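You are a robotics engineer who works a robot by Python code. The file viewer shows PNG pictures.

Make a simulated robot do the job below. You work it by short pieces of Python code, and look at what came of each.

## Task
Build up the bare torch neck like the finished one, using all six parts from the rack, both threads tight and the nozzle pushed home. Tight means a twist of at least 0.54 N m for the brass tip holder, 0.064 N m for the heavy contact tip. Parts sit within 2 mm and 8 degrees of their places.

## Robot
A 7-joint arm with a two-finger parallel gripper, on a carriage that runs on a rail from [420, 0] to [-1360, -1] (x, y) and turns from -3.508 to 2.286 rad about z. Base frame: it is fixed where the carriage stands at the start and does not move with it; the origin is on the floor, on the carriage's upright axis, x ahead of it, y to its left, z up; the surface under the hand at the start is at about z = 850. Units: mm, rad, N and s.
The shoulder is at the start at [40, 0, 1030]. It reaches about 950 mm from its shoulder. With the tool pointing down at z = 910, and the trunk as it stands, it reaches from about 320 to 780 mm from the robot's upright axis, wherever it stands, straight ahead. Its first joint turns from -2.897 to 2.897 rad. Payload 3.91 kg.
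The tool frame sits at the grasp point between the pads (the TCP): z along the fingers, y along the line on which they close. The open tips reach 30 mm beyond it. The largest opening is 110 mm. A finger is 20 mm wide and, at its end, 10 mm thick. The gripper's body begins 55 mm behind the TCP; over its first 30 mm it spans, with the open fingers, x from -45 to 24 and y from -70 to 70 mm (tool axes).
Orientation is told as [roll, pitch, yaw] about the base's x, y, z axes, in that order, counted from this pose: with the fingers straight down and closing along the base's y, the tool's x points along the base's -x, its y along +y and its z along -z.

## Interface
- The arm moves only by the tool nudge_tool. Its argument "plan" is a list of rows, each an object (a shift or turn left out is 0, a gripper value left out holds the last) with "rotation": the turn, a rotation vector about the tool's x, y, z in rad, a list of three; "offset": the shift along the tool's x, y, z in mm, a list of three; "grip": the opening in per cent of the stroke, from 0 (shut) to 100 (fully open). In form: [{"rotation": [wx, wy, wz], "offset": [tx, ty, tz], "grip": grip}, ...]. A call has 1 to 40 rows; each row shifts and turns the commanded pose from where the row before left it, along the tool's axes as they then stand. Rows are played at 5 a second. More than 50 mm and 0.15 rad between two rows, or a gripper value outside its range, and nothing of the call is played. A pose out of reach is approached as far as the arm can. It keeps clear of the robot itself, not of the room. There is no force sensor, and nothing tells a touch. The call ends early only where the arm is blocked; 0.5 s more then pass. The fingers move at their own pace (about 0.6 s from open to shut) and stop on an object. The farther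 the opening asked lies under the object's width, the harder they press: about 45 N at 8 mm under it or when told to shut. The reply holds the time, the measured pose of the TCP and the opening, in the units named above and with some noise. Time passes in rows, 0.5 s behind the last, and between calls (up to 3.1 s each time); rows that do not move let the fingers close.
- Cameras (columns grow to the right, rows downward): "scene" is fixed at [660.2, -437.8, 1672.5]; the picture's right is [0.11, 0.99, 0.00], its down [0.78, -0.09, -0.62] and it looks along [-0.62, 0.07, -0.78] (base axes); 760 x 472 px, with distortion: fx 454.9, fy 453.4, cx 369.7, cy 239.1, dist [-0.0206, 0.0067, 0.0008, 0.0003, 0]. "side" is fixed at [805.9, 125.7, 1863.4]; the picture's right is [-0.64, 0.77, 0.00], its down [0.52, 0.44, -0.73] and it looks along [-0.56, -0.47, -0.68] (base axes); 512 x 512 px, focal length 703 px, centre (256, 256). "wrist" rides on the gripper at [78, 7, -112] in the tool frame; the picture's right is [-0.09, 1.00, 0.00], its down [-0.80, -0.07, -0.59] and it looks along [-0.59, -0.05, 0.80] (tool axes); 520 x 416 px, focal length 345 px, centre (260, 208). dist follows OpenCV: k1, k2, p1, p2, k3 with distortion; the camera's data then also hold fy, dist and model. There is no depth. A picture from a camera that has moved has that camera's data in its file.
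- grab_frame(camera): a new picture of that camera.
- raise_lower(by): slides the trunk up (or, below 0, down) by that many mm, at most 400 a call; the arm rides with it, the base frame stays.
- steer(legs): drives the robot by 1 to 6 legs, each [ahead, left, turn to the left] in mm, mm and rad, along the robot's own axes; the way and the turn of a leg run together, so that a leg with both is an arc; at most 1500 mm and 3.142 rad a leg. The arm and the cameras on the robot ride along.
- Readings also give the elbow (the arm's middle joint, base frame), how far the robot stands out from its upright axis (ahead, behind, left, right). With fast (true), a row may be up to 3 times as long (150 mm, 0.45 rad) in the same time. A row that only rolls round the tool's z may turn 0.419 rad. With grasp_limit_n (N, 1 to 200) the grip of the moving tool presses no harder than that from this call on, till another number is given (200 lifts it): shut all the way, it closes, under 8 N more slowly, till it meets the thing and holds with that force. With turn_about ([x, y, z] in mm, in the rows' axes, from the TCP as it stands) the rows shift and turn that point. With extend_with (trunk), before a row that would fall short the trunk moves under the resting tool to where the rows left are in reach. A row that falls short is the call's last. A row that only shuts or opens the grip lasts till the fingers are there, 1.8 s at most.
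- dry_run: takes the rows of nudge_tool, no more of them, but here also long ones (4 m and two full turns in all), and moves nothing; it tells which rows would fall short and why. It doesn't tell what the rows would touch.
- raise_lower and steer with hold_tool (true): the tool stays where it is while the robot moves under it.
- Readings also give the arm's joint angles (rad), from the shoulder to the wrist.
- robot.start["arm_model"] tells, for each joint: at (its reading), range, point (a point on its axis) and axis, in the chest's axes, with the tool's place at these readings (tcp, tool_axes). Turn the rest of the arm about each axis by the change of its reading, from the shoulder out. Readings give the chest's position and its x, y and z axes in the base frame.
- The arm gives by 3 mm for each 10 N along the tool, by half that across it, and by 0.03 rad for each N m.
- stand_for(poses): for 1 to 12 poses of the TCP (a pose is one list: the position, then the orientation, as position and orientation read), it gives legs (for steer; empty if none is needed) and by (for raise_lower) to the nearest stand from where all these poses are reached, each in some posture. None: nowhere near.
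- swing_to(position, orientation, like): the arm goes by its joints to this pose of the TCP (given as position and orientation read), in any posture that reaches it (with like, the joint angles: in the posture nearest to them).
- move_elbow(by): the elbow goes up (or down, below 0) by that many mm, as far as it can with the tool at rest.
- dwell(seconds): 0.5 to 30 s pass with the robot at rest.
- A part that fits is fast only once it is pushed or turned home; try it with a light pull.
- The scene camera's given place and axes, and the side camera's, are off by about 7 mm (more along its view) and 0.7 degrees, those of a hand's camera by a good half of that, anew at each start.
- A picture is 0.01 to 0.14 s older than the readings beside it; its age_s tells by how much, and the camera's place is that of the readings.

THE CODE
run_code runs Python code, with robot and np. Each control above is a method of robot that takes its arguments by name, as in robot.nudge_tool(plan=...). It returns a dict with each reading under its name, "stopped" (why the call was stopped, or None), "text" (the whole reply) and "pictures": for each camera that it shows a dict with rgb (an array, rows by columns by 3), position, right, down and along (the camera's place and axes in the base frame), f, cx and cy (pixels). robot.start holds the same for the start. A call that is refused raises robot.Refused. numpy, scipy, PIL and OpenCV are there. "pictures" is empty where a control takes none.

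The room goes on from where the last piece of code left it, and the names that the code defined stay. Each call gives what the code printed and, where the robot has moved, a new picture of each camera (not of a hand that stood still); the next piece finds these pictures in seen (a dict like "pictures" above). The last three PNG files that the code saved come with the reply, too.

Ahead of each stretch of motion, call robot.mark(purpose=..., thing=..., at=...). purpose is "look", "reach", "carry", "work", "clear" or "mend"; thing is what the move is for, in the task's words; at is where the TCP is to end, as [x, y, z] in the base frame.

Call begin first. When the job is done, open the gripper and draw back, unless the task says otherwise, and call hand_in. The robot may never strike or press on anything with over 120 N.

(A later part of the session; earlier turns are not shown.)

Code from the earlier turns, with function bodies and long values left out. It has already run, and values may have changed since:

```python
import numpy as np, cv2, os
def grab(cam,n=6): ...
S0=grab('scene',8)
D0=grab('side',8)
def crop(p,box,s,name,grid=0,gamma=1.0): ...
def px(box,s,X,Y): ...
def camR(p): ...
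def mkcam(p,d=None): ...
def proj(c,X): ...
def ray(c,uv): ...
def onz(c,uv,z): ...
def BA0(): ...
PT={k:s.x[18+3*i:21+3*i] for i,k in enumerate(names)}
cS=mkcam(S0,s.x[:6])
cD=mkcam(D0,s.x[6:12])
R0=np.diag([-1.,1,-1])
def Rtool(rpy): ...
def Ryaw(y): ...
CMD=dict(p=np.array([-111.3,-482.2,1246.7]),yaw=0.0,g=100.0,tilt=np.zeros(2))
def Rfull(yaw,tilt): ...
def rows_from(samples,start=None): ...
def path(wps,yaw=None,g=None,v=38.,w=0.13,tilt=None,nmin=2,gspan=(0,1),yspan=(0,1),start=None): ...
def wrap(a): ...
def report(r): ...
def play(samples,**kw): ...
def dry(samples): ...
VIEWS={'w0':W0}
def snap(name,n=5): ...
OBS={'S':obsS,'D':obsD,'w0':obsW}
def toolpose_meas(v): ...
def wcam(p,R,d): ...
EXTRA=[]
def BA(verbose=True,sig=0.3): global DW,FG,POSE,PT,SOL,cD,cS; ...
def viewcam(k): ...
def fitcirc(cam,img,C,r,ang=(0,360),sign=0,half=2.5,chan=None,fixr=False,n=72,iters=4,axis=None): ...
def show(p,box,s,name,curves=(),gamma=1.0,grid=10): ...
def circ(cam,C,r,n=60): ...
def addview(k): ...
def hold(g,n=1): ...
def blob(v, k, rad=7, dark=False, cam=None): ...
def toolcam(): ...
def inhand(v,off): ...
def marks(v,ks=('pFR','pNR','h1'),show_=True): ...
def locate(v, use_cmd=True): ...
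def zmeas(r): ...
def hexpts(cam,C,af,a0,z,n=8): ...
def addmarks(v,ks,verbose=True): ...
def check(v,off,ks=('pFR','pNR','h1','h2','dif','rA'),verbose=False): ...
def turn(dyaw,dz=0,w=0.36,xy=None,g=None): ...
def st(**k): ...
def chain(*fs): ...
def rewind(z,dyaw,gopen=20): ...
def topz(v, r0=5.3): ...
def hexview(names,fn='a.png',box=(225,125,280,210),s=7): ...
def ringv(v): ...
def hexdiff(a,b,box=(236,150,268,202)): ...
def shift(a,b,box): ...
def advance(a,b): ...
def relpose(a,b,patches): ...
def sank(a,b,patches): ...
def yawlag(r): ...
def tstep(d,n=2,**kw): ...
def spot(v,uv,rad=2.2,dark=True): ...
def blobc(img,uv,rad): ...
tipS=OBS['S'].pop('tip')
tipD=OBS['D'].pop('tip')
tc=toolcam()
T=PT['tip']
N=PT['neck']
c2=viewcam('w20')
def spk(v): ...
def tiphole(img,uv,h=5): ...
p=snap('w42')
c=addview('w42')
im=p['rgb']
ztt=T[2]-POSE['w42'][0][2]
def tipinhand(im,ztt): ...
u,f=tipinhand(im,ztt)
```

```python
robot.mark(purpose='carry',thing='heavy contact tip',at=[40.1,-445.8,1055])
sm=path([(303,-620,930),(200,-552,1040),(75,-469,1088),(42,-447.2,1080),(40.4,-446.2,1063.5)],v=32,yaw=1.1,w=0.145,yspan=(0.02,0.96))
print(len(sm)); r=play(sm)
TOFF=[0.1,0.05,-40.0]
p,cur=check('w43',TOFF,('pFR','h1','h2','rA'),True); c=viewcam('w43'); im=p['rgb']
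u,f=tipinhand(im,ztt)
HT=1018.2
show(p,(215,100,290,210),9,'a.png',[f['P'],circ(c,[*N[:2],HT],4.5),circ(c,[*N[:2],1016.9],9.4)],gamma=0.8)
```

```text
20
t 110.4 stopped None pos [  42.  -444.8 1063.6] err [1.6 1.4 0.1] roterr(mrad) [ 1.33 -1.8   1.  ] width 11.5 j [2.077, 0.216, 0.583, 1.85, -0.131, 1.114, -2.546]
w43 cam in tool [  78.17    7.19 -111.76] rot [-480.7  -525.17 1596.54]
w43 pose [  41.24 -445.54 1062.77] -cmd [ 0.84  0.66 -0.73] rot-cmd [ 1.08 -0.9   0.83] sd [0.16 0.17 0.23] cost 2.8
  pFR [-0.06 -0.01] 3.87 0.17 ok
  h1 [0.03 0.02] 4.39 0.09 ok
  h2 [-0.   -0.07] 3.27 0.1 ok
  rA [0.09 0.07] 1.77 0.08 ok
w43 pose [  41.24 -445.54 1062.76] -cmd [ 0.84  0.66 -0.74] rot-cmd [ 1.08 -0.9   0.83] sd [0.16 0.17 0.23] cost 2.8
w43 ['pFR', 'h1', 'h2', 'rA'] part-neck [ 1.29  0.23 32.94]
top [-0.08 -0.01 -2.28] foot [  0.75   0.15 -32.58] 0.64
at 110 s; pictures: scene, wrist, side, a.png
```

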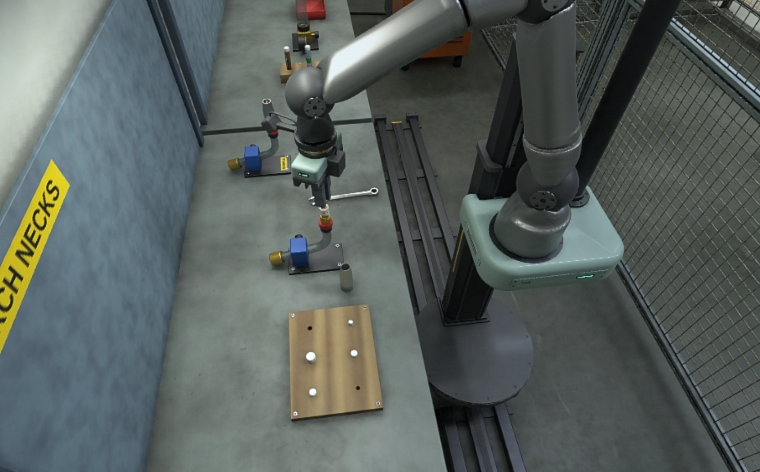

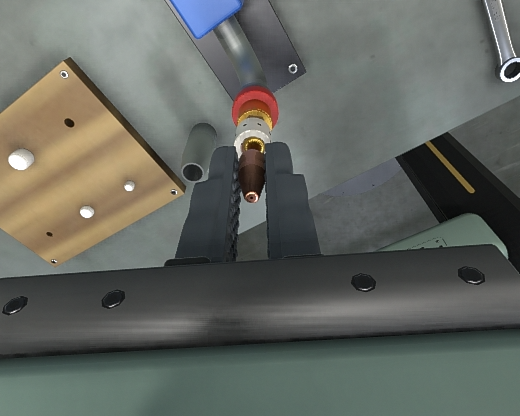

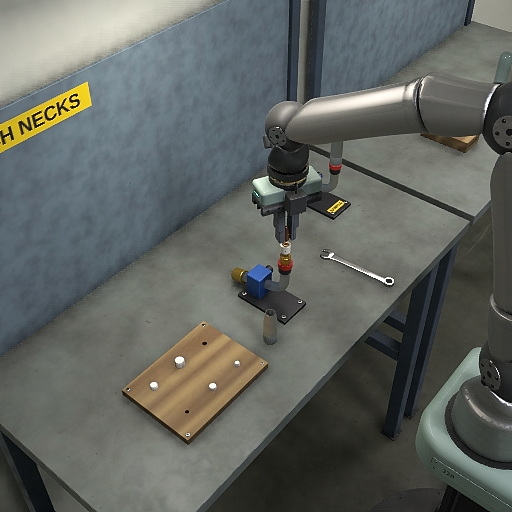

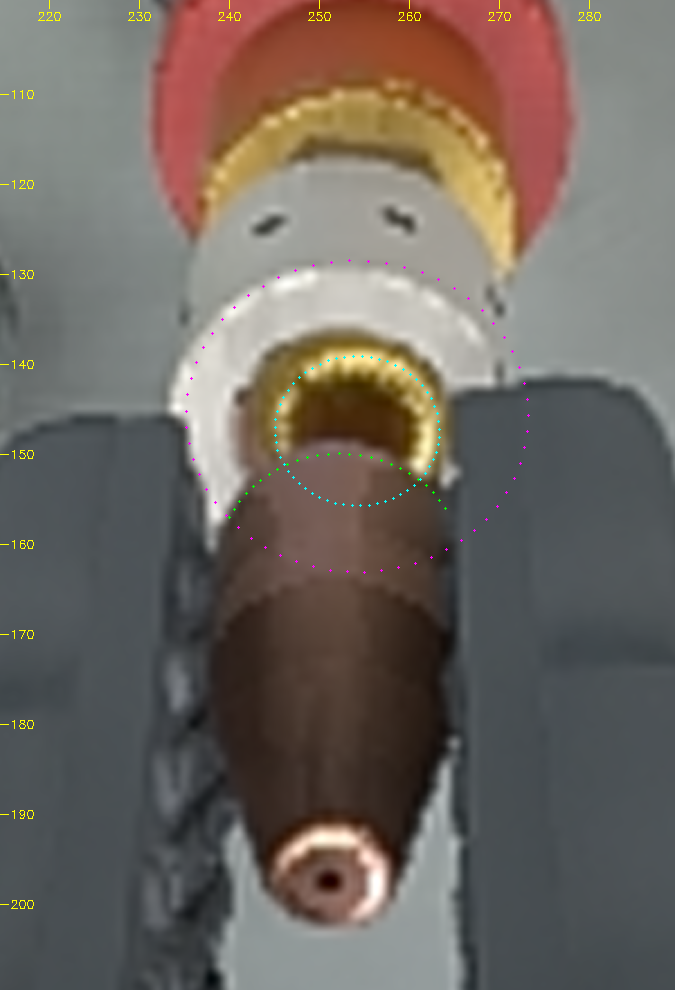

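```python
rays=[]
for v,ang in (('w31',(0,360)),('w38',(0,360)),('w38b',(0,360)),('w43',(np.degrees(1.1)+180-100,np.degrees(1.1)+180+100))):
    if v not in OBS:
        VIEWS[v]['free']=False; addview(v); addmarks(v,('pNR','pNL'),False); locate(v); addmarks(v,('pNR','pNL'),False)
    locate(v); c=viewcam(v)
    f=fitcirc(c,VIEWS[v]['rgb'],[*N[:2],1018.2],3.5,ang=ang,sign=1,chan=(0,1,0),half=2); g=fitcirc(c,VIEWS[v]['rgb'],[*N[:2],1018.2],4.55,ang=ang,sign=-1,chan=(0,1,0),half=1.5)
    print(v,f['C']-N,round(f['r'],2),round(f['rms'],2),g['C']-N,round(g['r'],2),round(g['rms'],2))
    rays+= [(c['t'],ray(c,(f['uv']+g['uv'])/2))]*(3 if v=='w43' else 1)
A=sum(np.eye(3)-np.outer(d,d) for t,d in rays); b=sum((np.eye(3)-np.outer(d,d))@t for t,d in rays)
HTOP=np.linalg.solve(A,b); print(HTOP,N,'stub-bore',inhand('w43',TOFF)-HTOP)
```

```text
w31 pose [  40.68 -445.72 1023.13] -cmd [0.78 0.28 0.93] rot-cmd [-2.61  0.27 -0.33] sd [0.14 0.14 0.35] cost 10.4
w31 [ 0.43 -0.18 28.38] 3.62 0.35 [ 0.53 -0.18 28.38] 4.52 0.47
w38 pose [  41.94 -445.85 1035.19] -cmd [ 0.64 -0.15  2.39] rot-cmd [-2.21  4.22  5.16] sd [0.15 0.15 0.37] cost 3.1
w38 [ 0.49 -0.24 28.38] 3.52 0.3 [ 0.54 -0.25 28.38] 4.54 0.3
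w38b pose [  41.08 -445.49 1034.87] -cmd [-0.02  0.21 -0.33] rot-cmd [-1.64  3.27  4.52] sd [0.15 0.15 0.37] cost 3.3
w38b pose [  41.08 -445.49 1034.86] -cmd [-0.02  0.21 -0.34] rot-cmd [-1.64  3.27  4.53] sd [0.15 0.15 0.37] cost 3.3
w38b [ 0.36 -0.27 28.38] 3.5 0.41 [ 0.42 -0.13 28.38] 4.58 0.38
w43 pose [  41.24 -445.54 1062.76] -cmd [ 0.84  0.66 -0.74] rot-cmd [ 1.08 -0.9   0.83] sd [0.16 0.17 0.23] cost 2.8
w43 [ 0.11 -0.31 28.38] 3.55 0.4 [-0.17 -0.33 28.38] 4.52 0.33
[  40.11 -445.75 1017.68] [  39.99 -445.62  989.82] stub-bore [1.17 0.36 5.08]
at 110 s; pictures: none, as the robot has not moved
```

```python
r=play(path([(39.45,-446.45,1060.2)],nmin=3))
p,cur=check('w44',TOFF,('pFR','h1','h2','rA'))
e=inhand('w44',TOFF)-HTOP; print('stub-bore',e)
if np.hypot(*e[:2])<0.6:
    xy=CMD['p'][:2]-e[:2]*0.7
    r=play(path([(*xy,1058.5),(*xy,1053.5)],v=2.2))
    p,cur=check('w45',TOFF,('pFR','h1','h2','rA'))
    print('stub-bore',inhand('w45',TOFF)-HTOP)
u,f=tipinhand(p['rgb'],ztt)
show(p,(215,100,290,210),9,'a.png',[u],gamma=0.8)
```

```text
t 111.2 stopped None pos [  39.5 -445.7 1060.5] err [0.05 0.75 0.3 ] roterr(mrad) [-0.45 -0.89  1.  ] width 11.5 j [2.079, 0.218, 0.579, 1.857, -0.133, 1.105, -2.55]
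w44 cam in tool [  77.51    8.09 -111.21] rot [-483.69 -528.93 1597.88]
w44 pose [  39.18 -445.55 1059.71] -cmd [-0.27  0.9  -0.49] rot-cmd [ 1.04 -1.02  0.12] sd [0.16 0.16 0.23] cost 5.7
w44 pose [  39.17 -445.55 1059.73] -cmd [-0.28  0.9  -0.47] rot-cmd [ 1.04 -1.01  0.11] sd [0.16 0.16 0.23] cost 5.6
w44 ['pFR', 'h1', 'h2', 'rA'] part-neck [-0.78  0.22 29.91]
stub-bore [-0.89  0.35  2.05]
top [-0.09 -0.01 -2.28] foot [ -1.06  -2.11 -32.58] 1.29
at 111 s; pictures: scene, wrist, side, a.png
```

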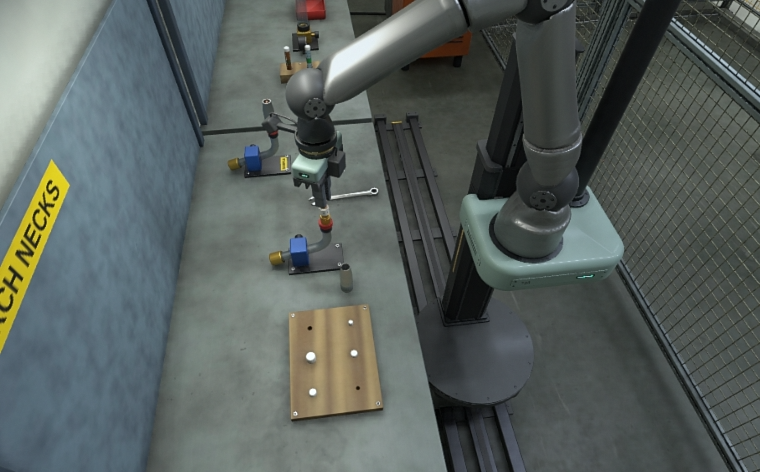

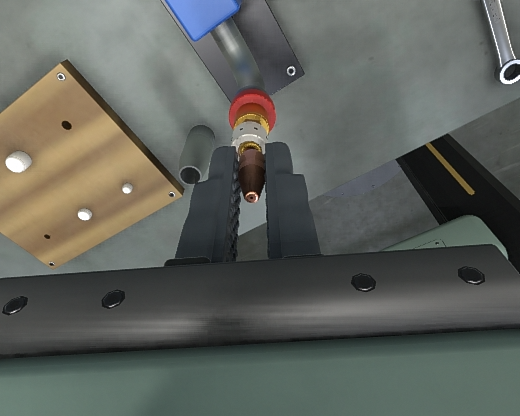

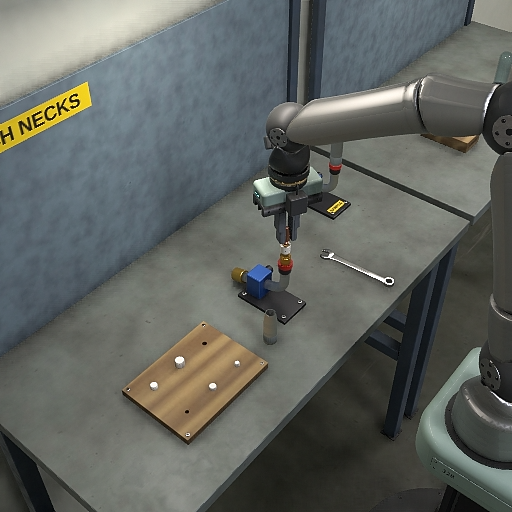

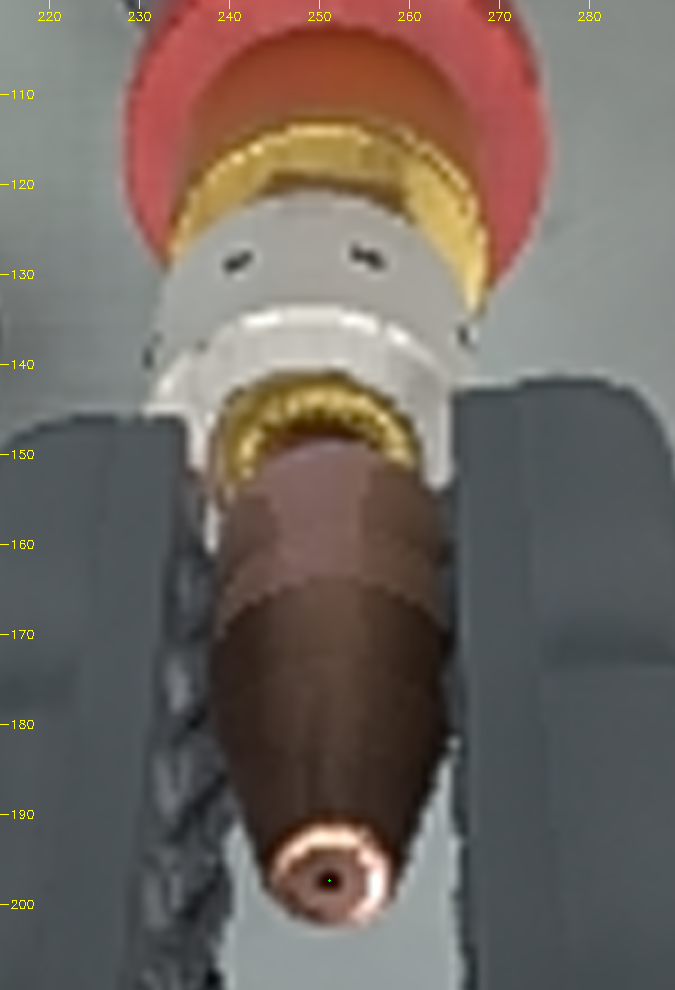

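```python
r=play(path([(40.3,-446.65,1059.2)],nmin=2))
p,cur=check('w45',TOFF,('pFR','h1','h2','rA'))
e=inhand('w45',TOFF)-HTOP; print('stub-bore',e)
if np.hypot(*e[:2])<0.6:
    xy=CMD['p'][:2]-e[:2]*0.5
    r=play(path([(*xy,1053.2)],v=2.0))
    p,cur=check('w46',TOFF,('pFR','h1','h2','rA'))
    print('stub-bore',inhand('w46',TOFF)-HTOP)
u,f=tipinhand(p['rgb'],ztt)
show(p,(215,100,290,210),9,'a.png',[u],gamma=0.8)
```

```text
t 112.1 stopped None pos [  40.8 -446.2 1059.5] err [0.5  0.45 0.3 ] roterr(mrad) [-1.34 -0.44  1.  ] width 11.5 j [2.075, 0.222, 0.579, 1.855, -0.134, 1.103, -2.546]
w45 cam in tool [  78.65    8.57 -112.03] rot [-483.49 -527.65 1597.97]
w45 pose [  40.36 -446.18 1059.19] -cmd [ 0.06  0.47 -0.01] rot-cmd [ 0.13 -0.36 -0.04] sd [0.16 0.16 0.23] cost 4.6
w45 pose [  40.36 -446.18 1059.19] -cmd [ 0.06  0.47 -0.01] rot-cmd [ 0.13 -0.36 -0.04] sd [0.16 0.16 0.23] cost 4.6
w45 ['pFR', 'h1', 'h2', 'rA'] part-neck [ 0.38 -0.45 29.37]
stub-bore [ 0.26 -0.32  1.52]
t 113.1 stopped None pos [  41.7 -446.1 1054.1] err [1.53 0.39 0.9 ] roterr(mrad) [-0.89  0.45  1.  ] width 11.5 j [2.072, 0.227, 0.578, 1.864, -0.138, 1.091, -2.543]
w46 cam in tool [  79.28    8.82 -111.92] rot [-483.98 -528.21 1596.97]
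w46 pose [  40.4  -445.93 1054.57] -cmd [0.23 0.56 1.37] rot-cmd [0.85 0.19 0.01] sd [0.16 0.16 0.22] cost 5.7
w46 pose [  40.39 -445.93 1054.58] -cmd [0.22 0.56 1.38] rot-cmd [0.85 0.18 0.  ] sd [0.16 0.16 0.22] cost 5.8
w46 ['pFR', 'h1', 'h2', 'rA'] part-neck [ 0.4  -0.17 24.76]
stub-bore [ 0.28 -0.03 -3.1 ]
top [-0.1   0.02 -2.28] foot [ -1.14  -0.28 -32.58] 0.47
at 113 s; pictures: scene, wrist, side, a.png
```

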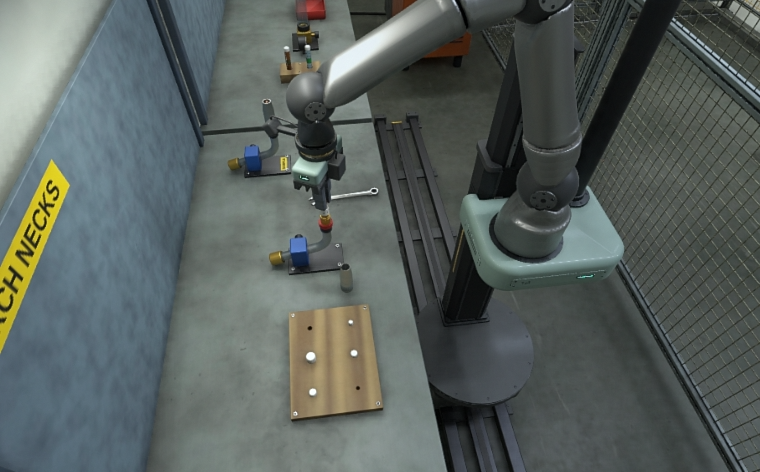

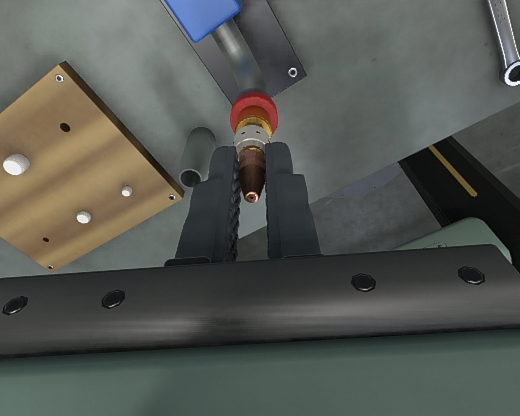

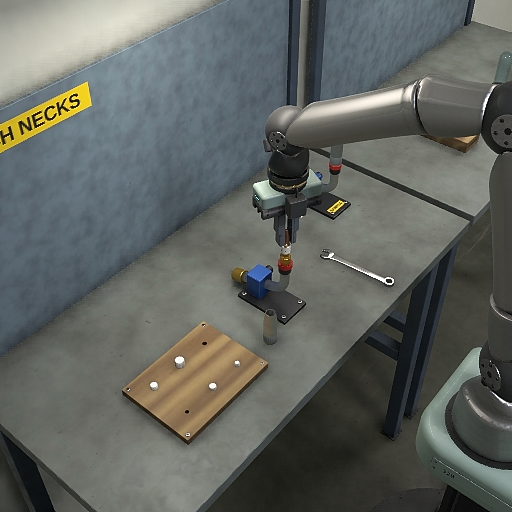

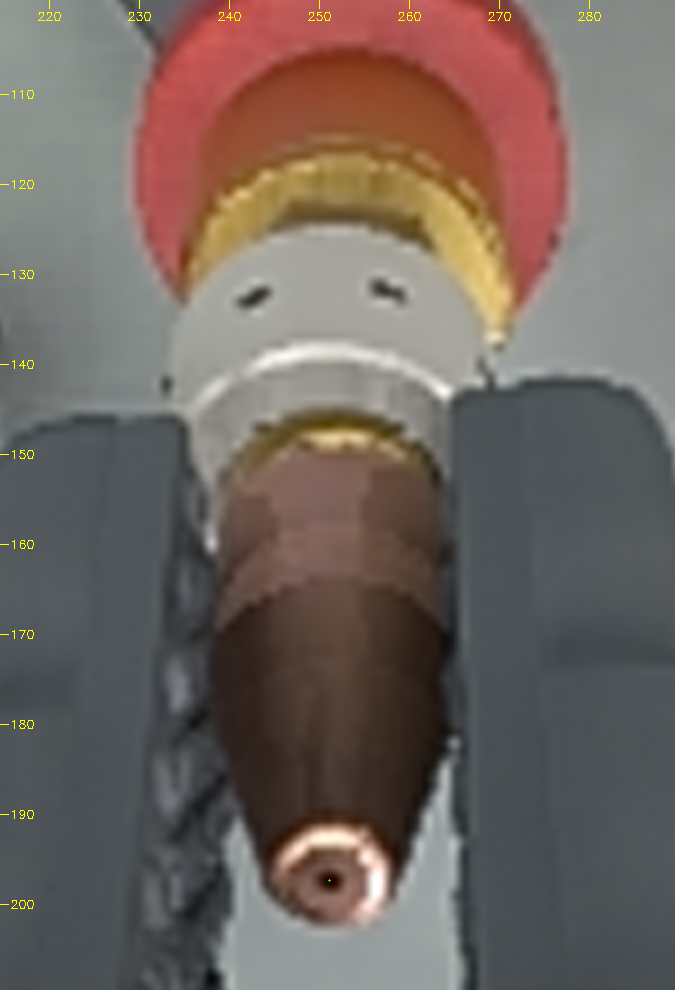

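```python
robot.mark(purpose='work',thing='heavy contact tip',at=[40.1,-445.8,1050])
XY=(40.0,-446.2)
r=play(turn(-5.6,-1.0,w=0.40,xy=XY)); print(yawlag(r))
M2=('pFR','pNR','pNL','h1','h2','rA')
p,cur=check('w47',TOFF,M2,True)
print('stub-bore',inhand('w47',TOFF)-HTOP)
u,f=tipinhand(p['rgb'],ztt)
show(p,(215,100,290,210),9,'a.png',[u],gamma=0.8)
```

```text
t 116.7 stopped None pos [  41.3 -444.9 1054. ] err [1.3 1.3 1.8] roterr(mrad) [0.34 3.14 1.82] width 11.5 j [1.449, 0.197, -0.136, 1.866, 0.026, 1.08, 2.904]
[ 1.82 -1.63]
w47 cam in tool [  78.86    8.51 -111.05] rot [-480.93 -526.84 1599.86]
w47 pose [  40.62 -445.64 1053.57] -cmd [0.62 0.56 1.37] rot-cmd [0.21 3.72 0.11] sd [0.16 0.23 0.53] cost 4.5
  pFR [0.03 0.01] 3.82 0.13 ok
  pNR [-0.03 -0.  ] 3.73 0.16 ok
w47 pose [  40.62 -445.64 1053.58] -cmd [0.62 0.56 1.38] rot-cmd [0.21 3.72 0.1 ] sd [0.16 0.23 0.53] cost 4.6
w47 ['pFR', 'pNR'] part-neck [ 0.41  0.07 23.76]
stub-bore [ 0.29  0.2  -4.09]
top [-0.08 -0.11 -2.28] foot [  0.07   0.08 -32.58] 0.41
at 117 s; pictures: scene, wrist, side, a.png
```

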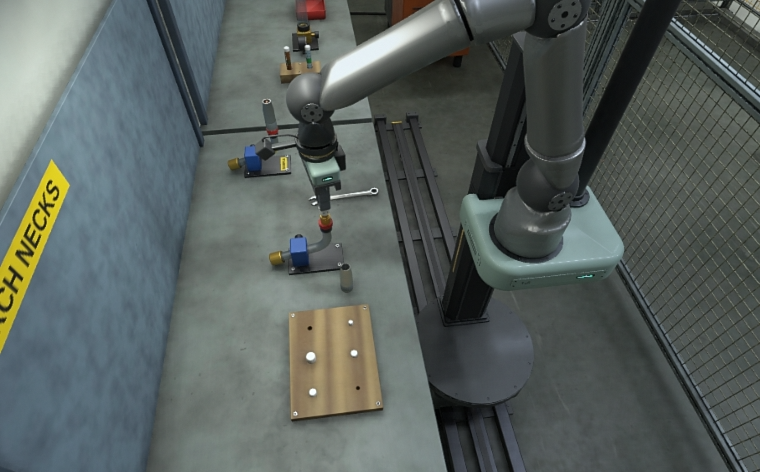

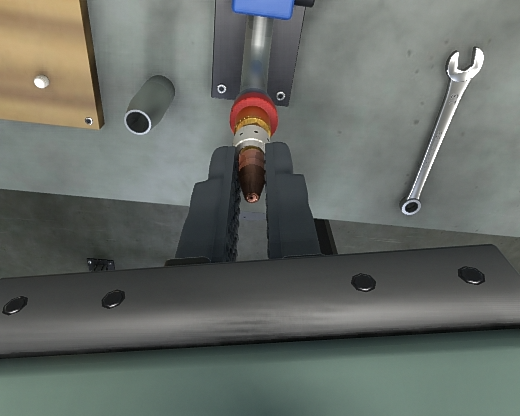

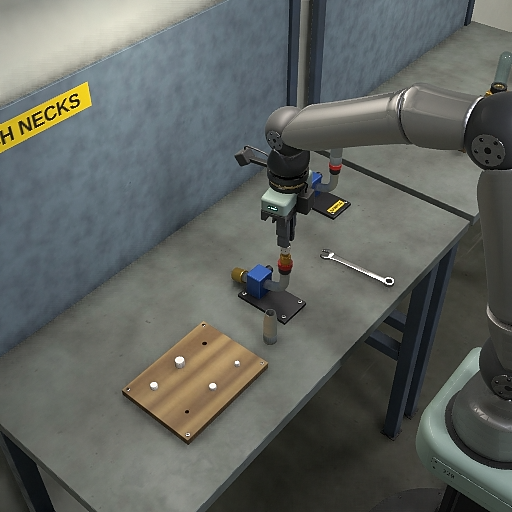

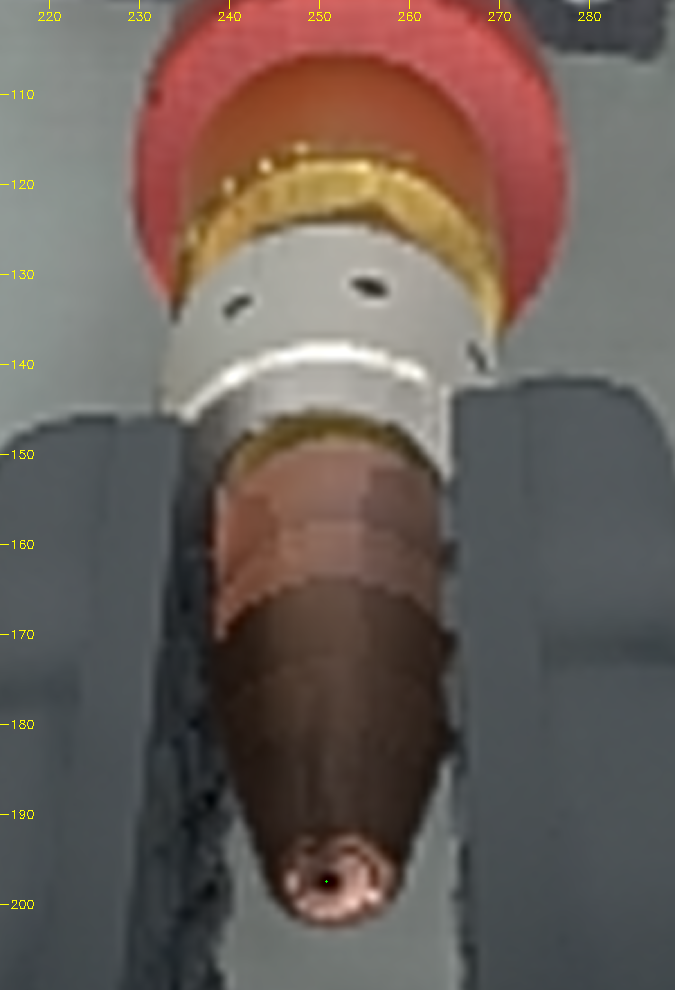

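```python
PT2=[((88,121),864,8),((138,122),924,17),((41,82),870,11),((221,89),860,8),((281,96),860,8),((465,65),853,20),((411,207),853,13),((236,12),905,8),((292,17),905,8),((254,101),970,9),((101,125),863,7)]
def tipsank(a,b):
    q=relpose(a,b,PT2); ca=viewcam(a); cb=wcam(*q,DW)
    ua=tiphole(VIEWS[a]['rgb'],(251,197),4); ub=tiphole(VIEWS[b]['rgb'],(251,197),4)
    X=onz(ca,ua,POSE[a][0][2]-2.3); pred=proj(cb,X); k=(proj(cb,X-[0,0,1])-pred)[1]
    d=(ub[1]-pred[1])/k; s_=shift(a,b,(243,186,260,204)); d2=(ua[1]+s_[1]-pred[1])/k
    print('   tip sank',round(d,2),round(d2,2),'side',round(ub[0]-pred[0],2)); POSE[b]=q; return (d+d2)/2
zz=1053.5; prev='w47'; done=['w47']; SANK=[]
for v in ('w48','w49'):
    r=play(chain(lambda:rewind(zz,5.6,gopen=17),lambda:[st()],lambda:turn(-5.6,-1.5,w=0.41)))
    p=snap(v); p['free']=False; addview(v); done.append(v)
    d=tipsank(prev,v); SANK.append(d)
    if r['stopped'] or d<0.6: break
    zz-=d; prev=v
print(zz,SANK); hexview(done,box=(225,110,280,210))
```

```text
t 124.8 stopped None pos [  39.5 -446.3 1052.9] err [-0.5 -0.1  0.9] roterr(mrad) [-1.54 -2.37 -3.18] width 11.5 j [1.478, 0.197, -0.103, 1.869, 0.024, 1.075, 2.909]
w48 cam in tool [  77.71    6.52 -110.36] rot [-482.1  -526.74 1597.  ]
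w47 w48 d [-0.1  -0.56 -1.12] sd [0.06 0.07 0.07] rot [-2.37 -4.98 -0.09] cost 4.0
   tip sank 0.64 0.72 side 0.75
t 132.8 stopped None pos [  40.4 -445.4 1052.4] err [0.4  0.8  1.08] roterr(mrad) [ 1.53  2.38 -0.18] width 11.6 j [1.442, 0.199, -0.145, 1.871, 0.03, 1.075, 2.902]
w49 cam in tool [  77.18    6.56 -110.54] rot [-479.12 -526.28 1598.23]
w48 w49 d [-0.05  0.93 -0.86] sd [0.07 0.08 0.06] rot [ 3.1   4.35 -1.95] cost 6.3
   tip sank 1.27 1.05 side -0.26
1051.6595974491906 [np.float64(0.6797010801155459), np.float64(1.1607014706938543)]
at 133 s; pictures: scene, wrist, side, a.png
```

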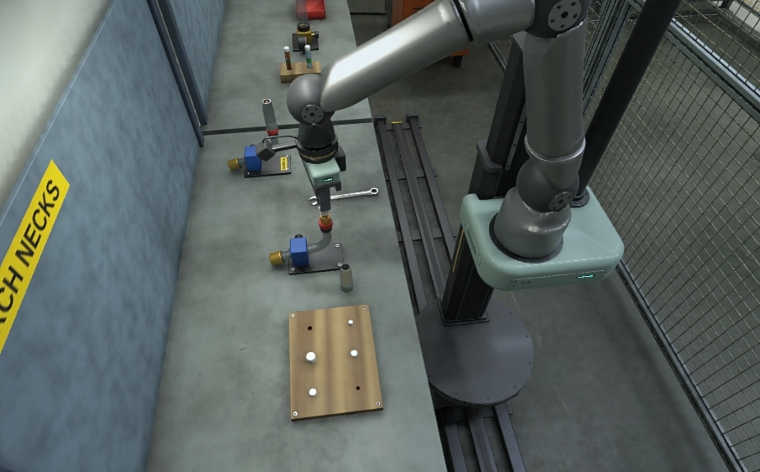

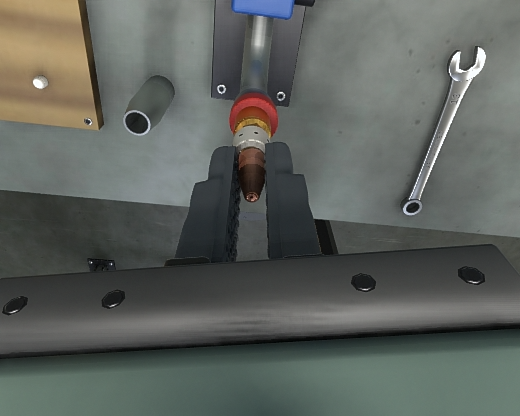

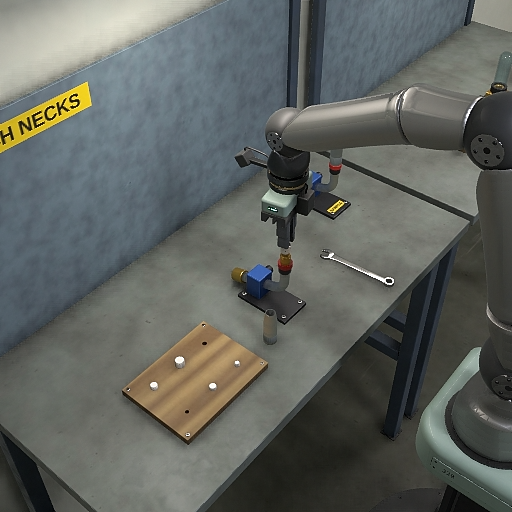

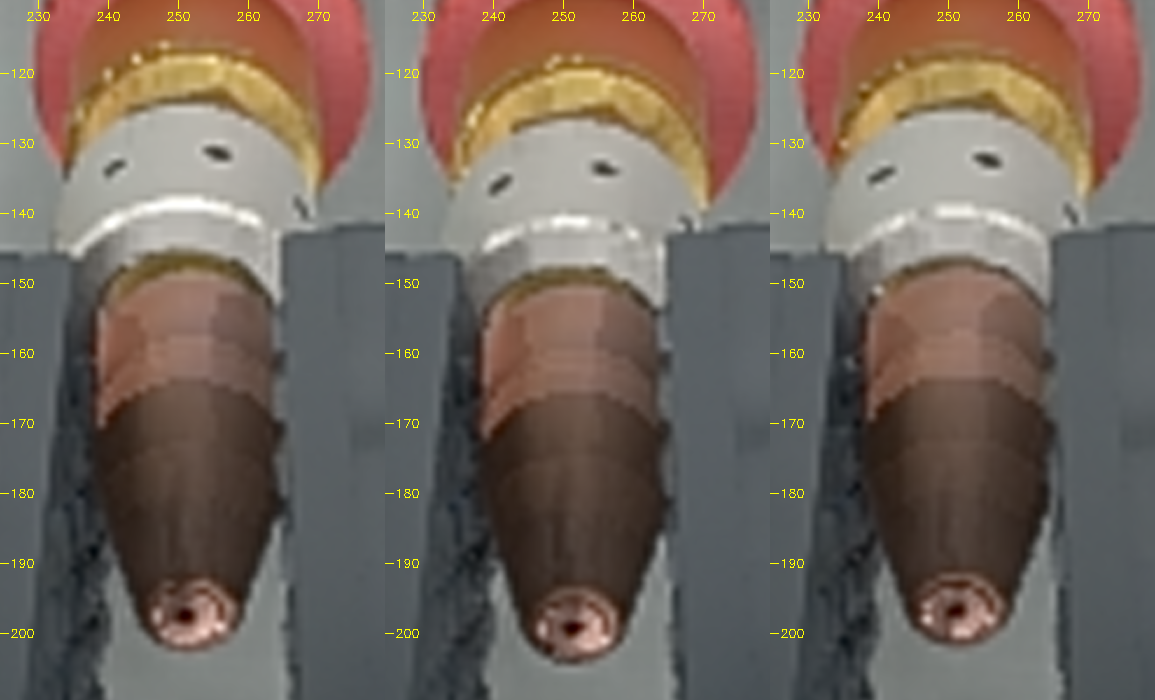

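```python
done=[prev]
for v in ('w50','w51'):
    r=play(chain(lambda:rewind(zz,5.6,gopen=17),lambda:[st()],lambda:turn(-5.6,-1.4,w=0.41))); print(yawlag(r))
    p=snap(v); p['free']=False; addview(v); done.append(v)
    d=tipsank(prev,v); SANK.append(d); zz-=d; prev=v
    if r['stopped'] or d<0.55: break
print(zz,SANK); hexview(done,box=(225,110,280,210))
```

```text
t 141.2 stopped None pos [  40.5 -445.7 1050.5] err [0.5  0.5  0.24] roterr(mrad) [ 0.77  1.19 -5.18] width 11.6 j [1.485, 0.199, -0.094, 1.871, 0.019, 1.075, 2.916]
[-5.18 -4.54]
w50 cam in tool [  77.86    6.9  -111.57] rot [-484.41 -526.27 1595.98]
w49 w50 d [ 0.09 -0.5  -1.06] sd [0.06 0.06 0.06] rot [ 1.41  0.14 -3.13] cost 4.0
   tip sank 0.83 0.95 side 0.07
t 149.7 stopped None pos [  41.5 -446.9 1050.1] err [ 1.5  -0.7   0.73] roterr(mrad) [ 0.98  0.21 -0.19] width 11.6 j [1.466, 0.201, -0.119, 1.873, 0.028, 1.07, 2.904]
[-0.19  1.26]
w51 cam in tool [  76.82    8.49 -112.18] rot [-480.39 -526.46 1594.65]
w50 w51 d [-0.05 -0.05 -1.06] sd [0.07 0.06 0.07] rot [-1.99 -2.06  5.26] cost 5.7
   tip sank 0.41 0.58 side 0.05
1050.2761640622396 [np.float64(0.6797010801155459), np.float64(1.1607014706938543), np.float64(0.8904747146117822), np.float64(0.49295867233929874)]
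at 150 s; pictures: scene, wrist, side, a.png
```

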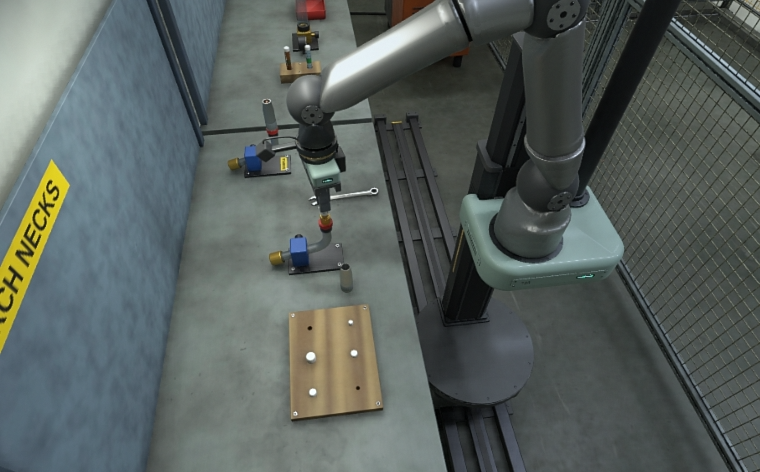

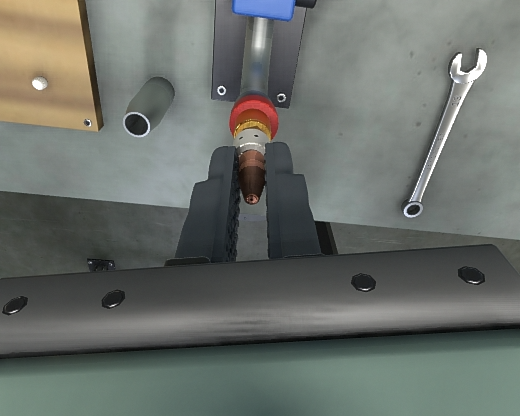

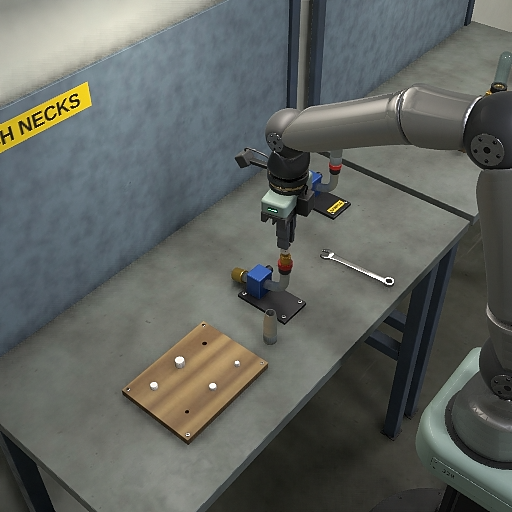

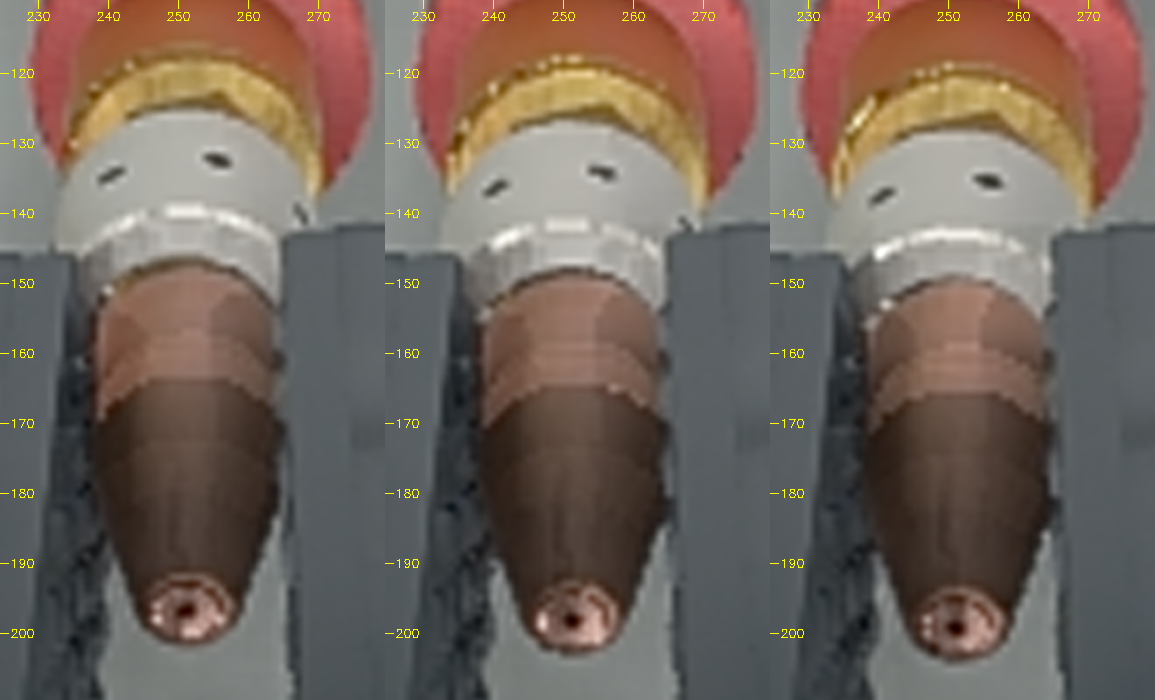

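```python
robot.mark(purpose='work',thing='heavy contact tip',at=[40.1,-445.8,1050])
r=play(chain(lambda:rewind(1050.0,1.6,gopen=17),lambda:[st()],lambda:[st(yaw=CMD['yaw']-0.05*(i+1),p=[*XY,1049.5]) for i in range(4)]),grasp_limit_n=35); print(yawlag(r))
snap('w52',3)
for i in range(2):
    r,l=tstep(-0.06)
snap('w53',3); hexview(['w51','w52','w53'],box=(225,110,280,210))
```

```text
t 153.4 stopped None pos [  41.6 -446.8 1050. ] err [ 1.6 -0.6  0.5] roterr(mrad) [-4.14  2.81 12.01] width 11.2 j [1.595, 0.199, 0.031, 1.874, -0.01, 1.068, 1.529]
[12.01  9.91]
w52 cam in tool [  75.93    5.14 -111.01] rot [-480.06 -529.6  1597.4 ]
t 154.1 stopped None pos [  41.8 -446.8 1050. ] err [ 1.8 -0.6  0.5] roterr(mrad) [-1.91  6.03  5.82] width 11.2 j [1.587, 0.199, 0.021, 1.874, -0.009, 1.068, 1.592]
   yaw cmd -3.16 lag [5.82 6.3 ] -> Nm 0.2 width 11.2
t 154.8 stopped None pos [  41.5 -446.8 1050. ] err [ 1.5 -0.6  0.5] roterr(mrad) [-0.77  3.07  5.82] width 11.2 j [1.58, 0.199, 0.012, 1.874, -0.007, 1.068, 1.651]
   yaw cmd -3.22 lag [5.82 5.93] -> Nm 0.2 width 11.2
w53 cam in tool [  76.88    5.72 -109.23] rot [-483.   -528.56 1595.66]
at 155 s; pictures: scene, wrist, side, a.png
```

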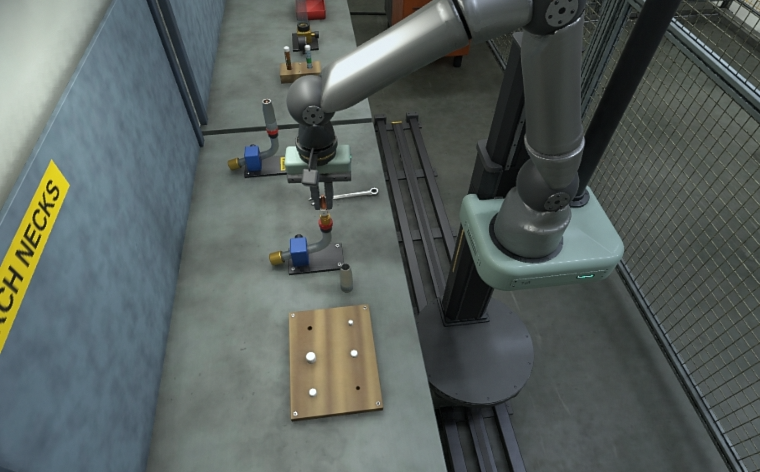

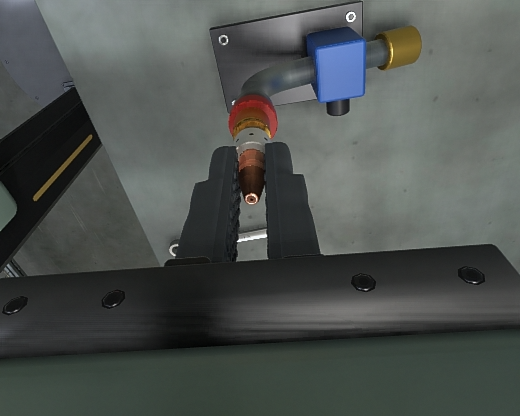

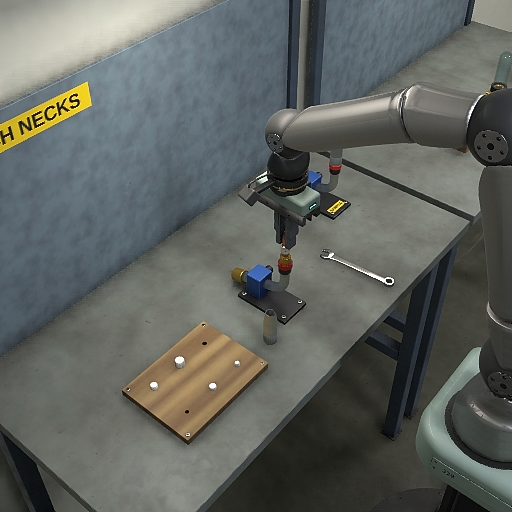

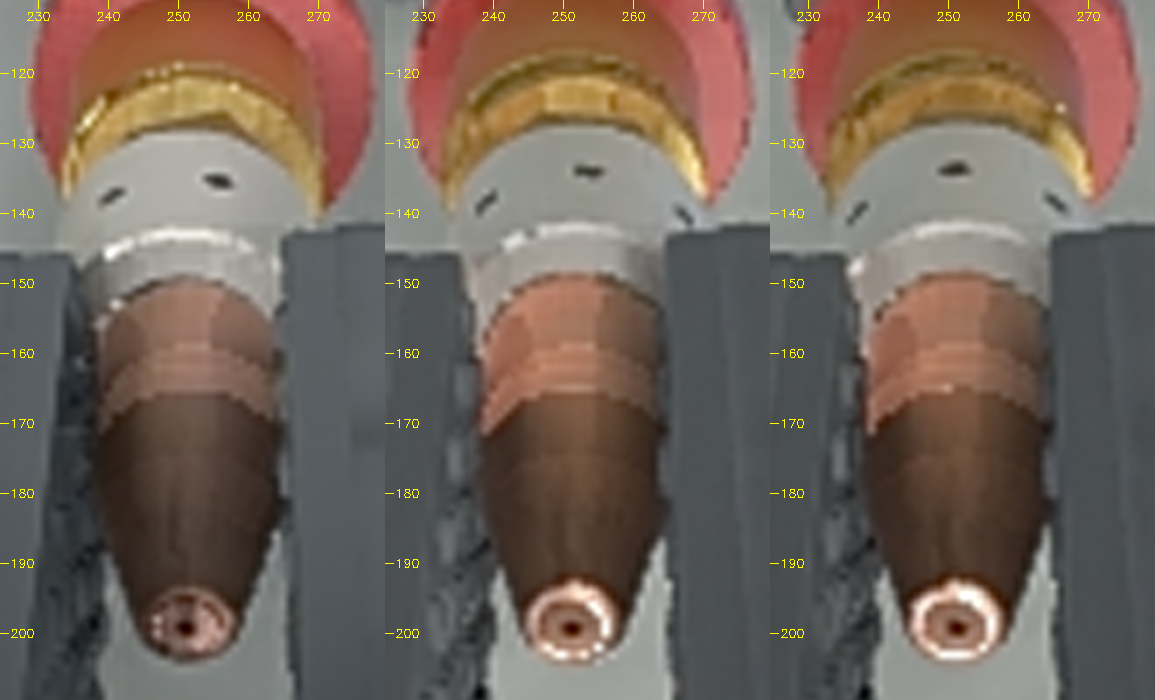

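```python
robot.mark(purpose='look',thing='heavy contact tip',at=[40,-446.2,1050])
r=play([st(g=17,p=[*XY,1050.0]),st(g=17,p=[*XY,1050.0])]+[st(g=17,p=[*XY,1050.0],yaw=CMD['yaw']-0.05*(i+1)) for i in range(4)]); print(yawlag(r))
for i in range(2):
    r,l=tstep(-0.06)
p,cur=check('w54',TOFF,M2,True); c=viewcam('w54')
u=tiphole(p['rgb'],(251,199),5); d=ray(c,u); h=d[:2]/np.linalg.norm(d[:2]); t_=((HTOP[:2]-c['t'][:2])@h)/np.linalg.norm(d[:2]); print('tip top',c['t']+d*t_)
show(p,(215,100,290,210),9,'a.png',[u],gamma=0.8)
```

```text
t 156.5 stopped None pos [  41.9 -447.2 1049.7] err [ 1.9 -1.  -0.3] roterr(mrad) [ 0.82  2.88 -0.19] width 18.3 j [1.55, 0.201, -0.019, 1.873, 0.0, 1.07, 1.85]
[-0.19 -0.24]
t 157.2 stopped None pos [  41.8 -447.  1049.7] err [ 1.8 -0.8 -0.3] roterr(mrad) [1.94 2.5  1.81] width 18.3 j [1.543, 0.201, -0.028, 1.873, 0.002, 1.07, 1.908]
   yaw cmd -3.48 lag [1.81 0.63] -> Nm 0.04 width 18.3
t 157.8 stopped None pos [  41.3 -445.8 1049.8] err [ 1.3  0.4 -0.2] roterr(mrad) [1.55 3.69 2.81] width 18.3 j [1.534, 0.201, -0.037, 1.873, 0.003, 1.07, 1.965]
   yaw cmd -3.54 lag [2.81 1.94] -> Nm 0.08 width 18.3
w54 cam in tool [  77.37    6.51 -111.71] rot [-483.17 -526.27 1597.51]
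w54 pose [  41.26 -445.77 1049.62] -cmd [ 1.26  0.43 -0.38] rot-cmd [0.79 4.64 2.36] sd [0.19 0.21 0.62] cost 2.1
  pFR [2.07 0.58] 4.1 0.79 drop
  pNR [-0.01  0.01] 3.84 0.08 ok
w54 pose [  41.27 -445.77 1049.62] -cmd [ 1.27  0.43 -0.38] rot-cmd [0.79 4.64 2.36] sd [0.19 0.21 0.62] cost 2.1
w54 ['pNR'] part-neck [ 0.98 -0.13 19.8 ]
tip top [  40.21 -445.57 1048.11]
at 158 s; pictures: scene, wrist, side, a.png
```

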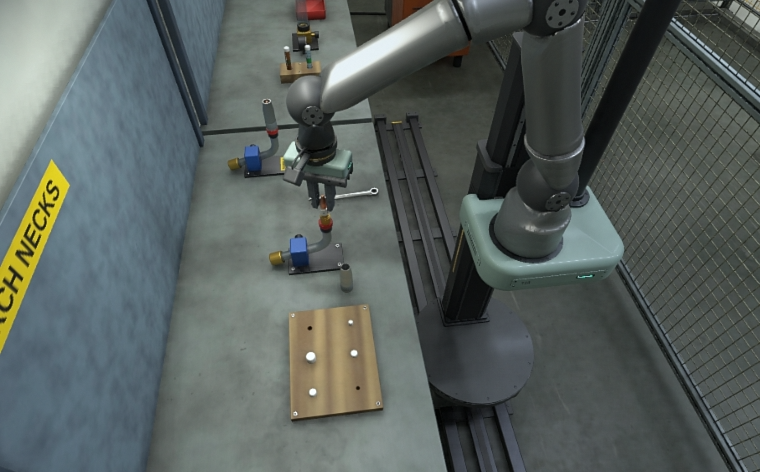

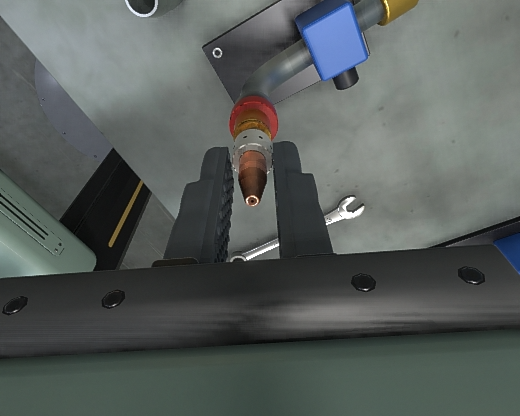

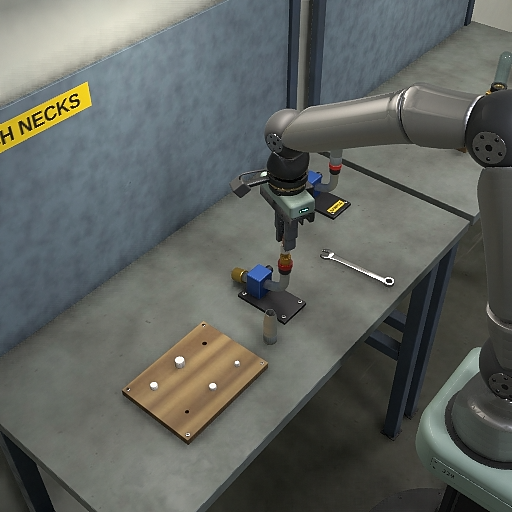

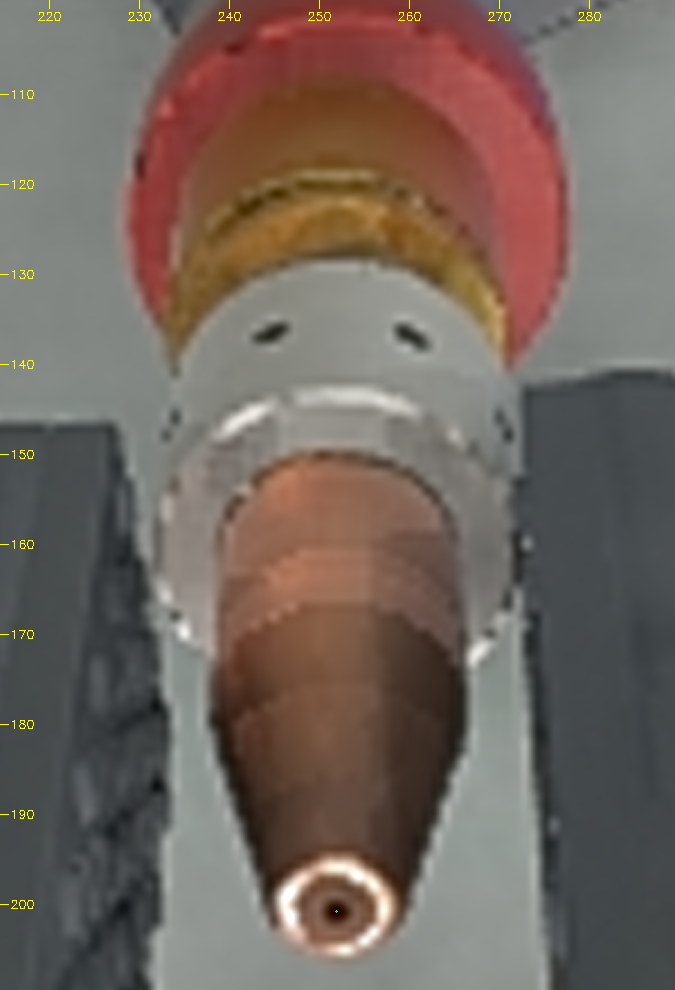

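```python
NZ=PT['noz'].copy(); print(NZ)
robot.mark(purpose='reach',thing='nozzle',at=[120.8,-414.8,902])
sm=path([(41,-445.8,1082),(75,-432.5,1092),(118,-416,1060),(120.8,-415,1010),(120.8,-415,965)],yaw=-2.9,g=38,v=30,yspan=(0.1,0.7),gspan=(0.0,0.5))
r=play(sm)
p=snap('w55'); p['free']=False; c=addview('w55'); im=p['rgb']
f1=fitcirc(c,im,NZ,9.6,sign=-1,half=3); f2=fitcirc(c,im,NZ,8.1,sign=1,half=3); print(f1['C']-NZ,f1['r'],f1['rms'],f2['C']-NZ,f2['r'],f2['rms'])
show(p,(200,70,310,200),8,'a.png',[f1['P'],f2['P'],circ(c,[*NZ[:2],849.8],12.5),circ(c,[*NZ[:2],895],12.5)],gamma=0.8)
```

```text
[ 120.92 -414.72  924.34]
t 160.2 stopped None pos [ 123.  -413.9  963.9] err [ 2.2  1.1 -1.1] roterr(mrad) [ 2.42 -1.46  5.  ] width 42.2 j [1.466, 0.262, 0.103, 2.065, -0.033, 0.819, 1.552]
w55 cam in tool [  76.54    5.89 -110.36] rot [-481.11 -527.18 1598.44]
[0.88 0.57 0.  ] 9.65864537044265 0.1813573187758812 [0.9  0.71 0.  ] 7.970683892449991 0.14631918404644761
at 160 s; pictures: scene, wrist, side, a.png
```

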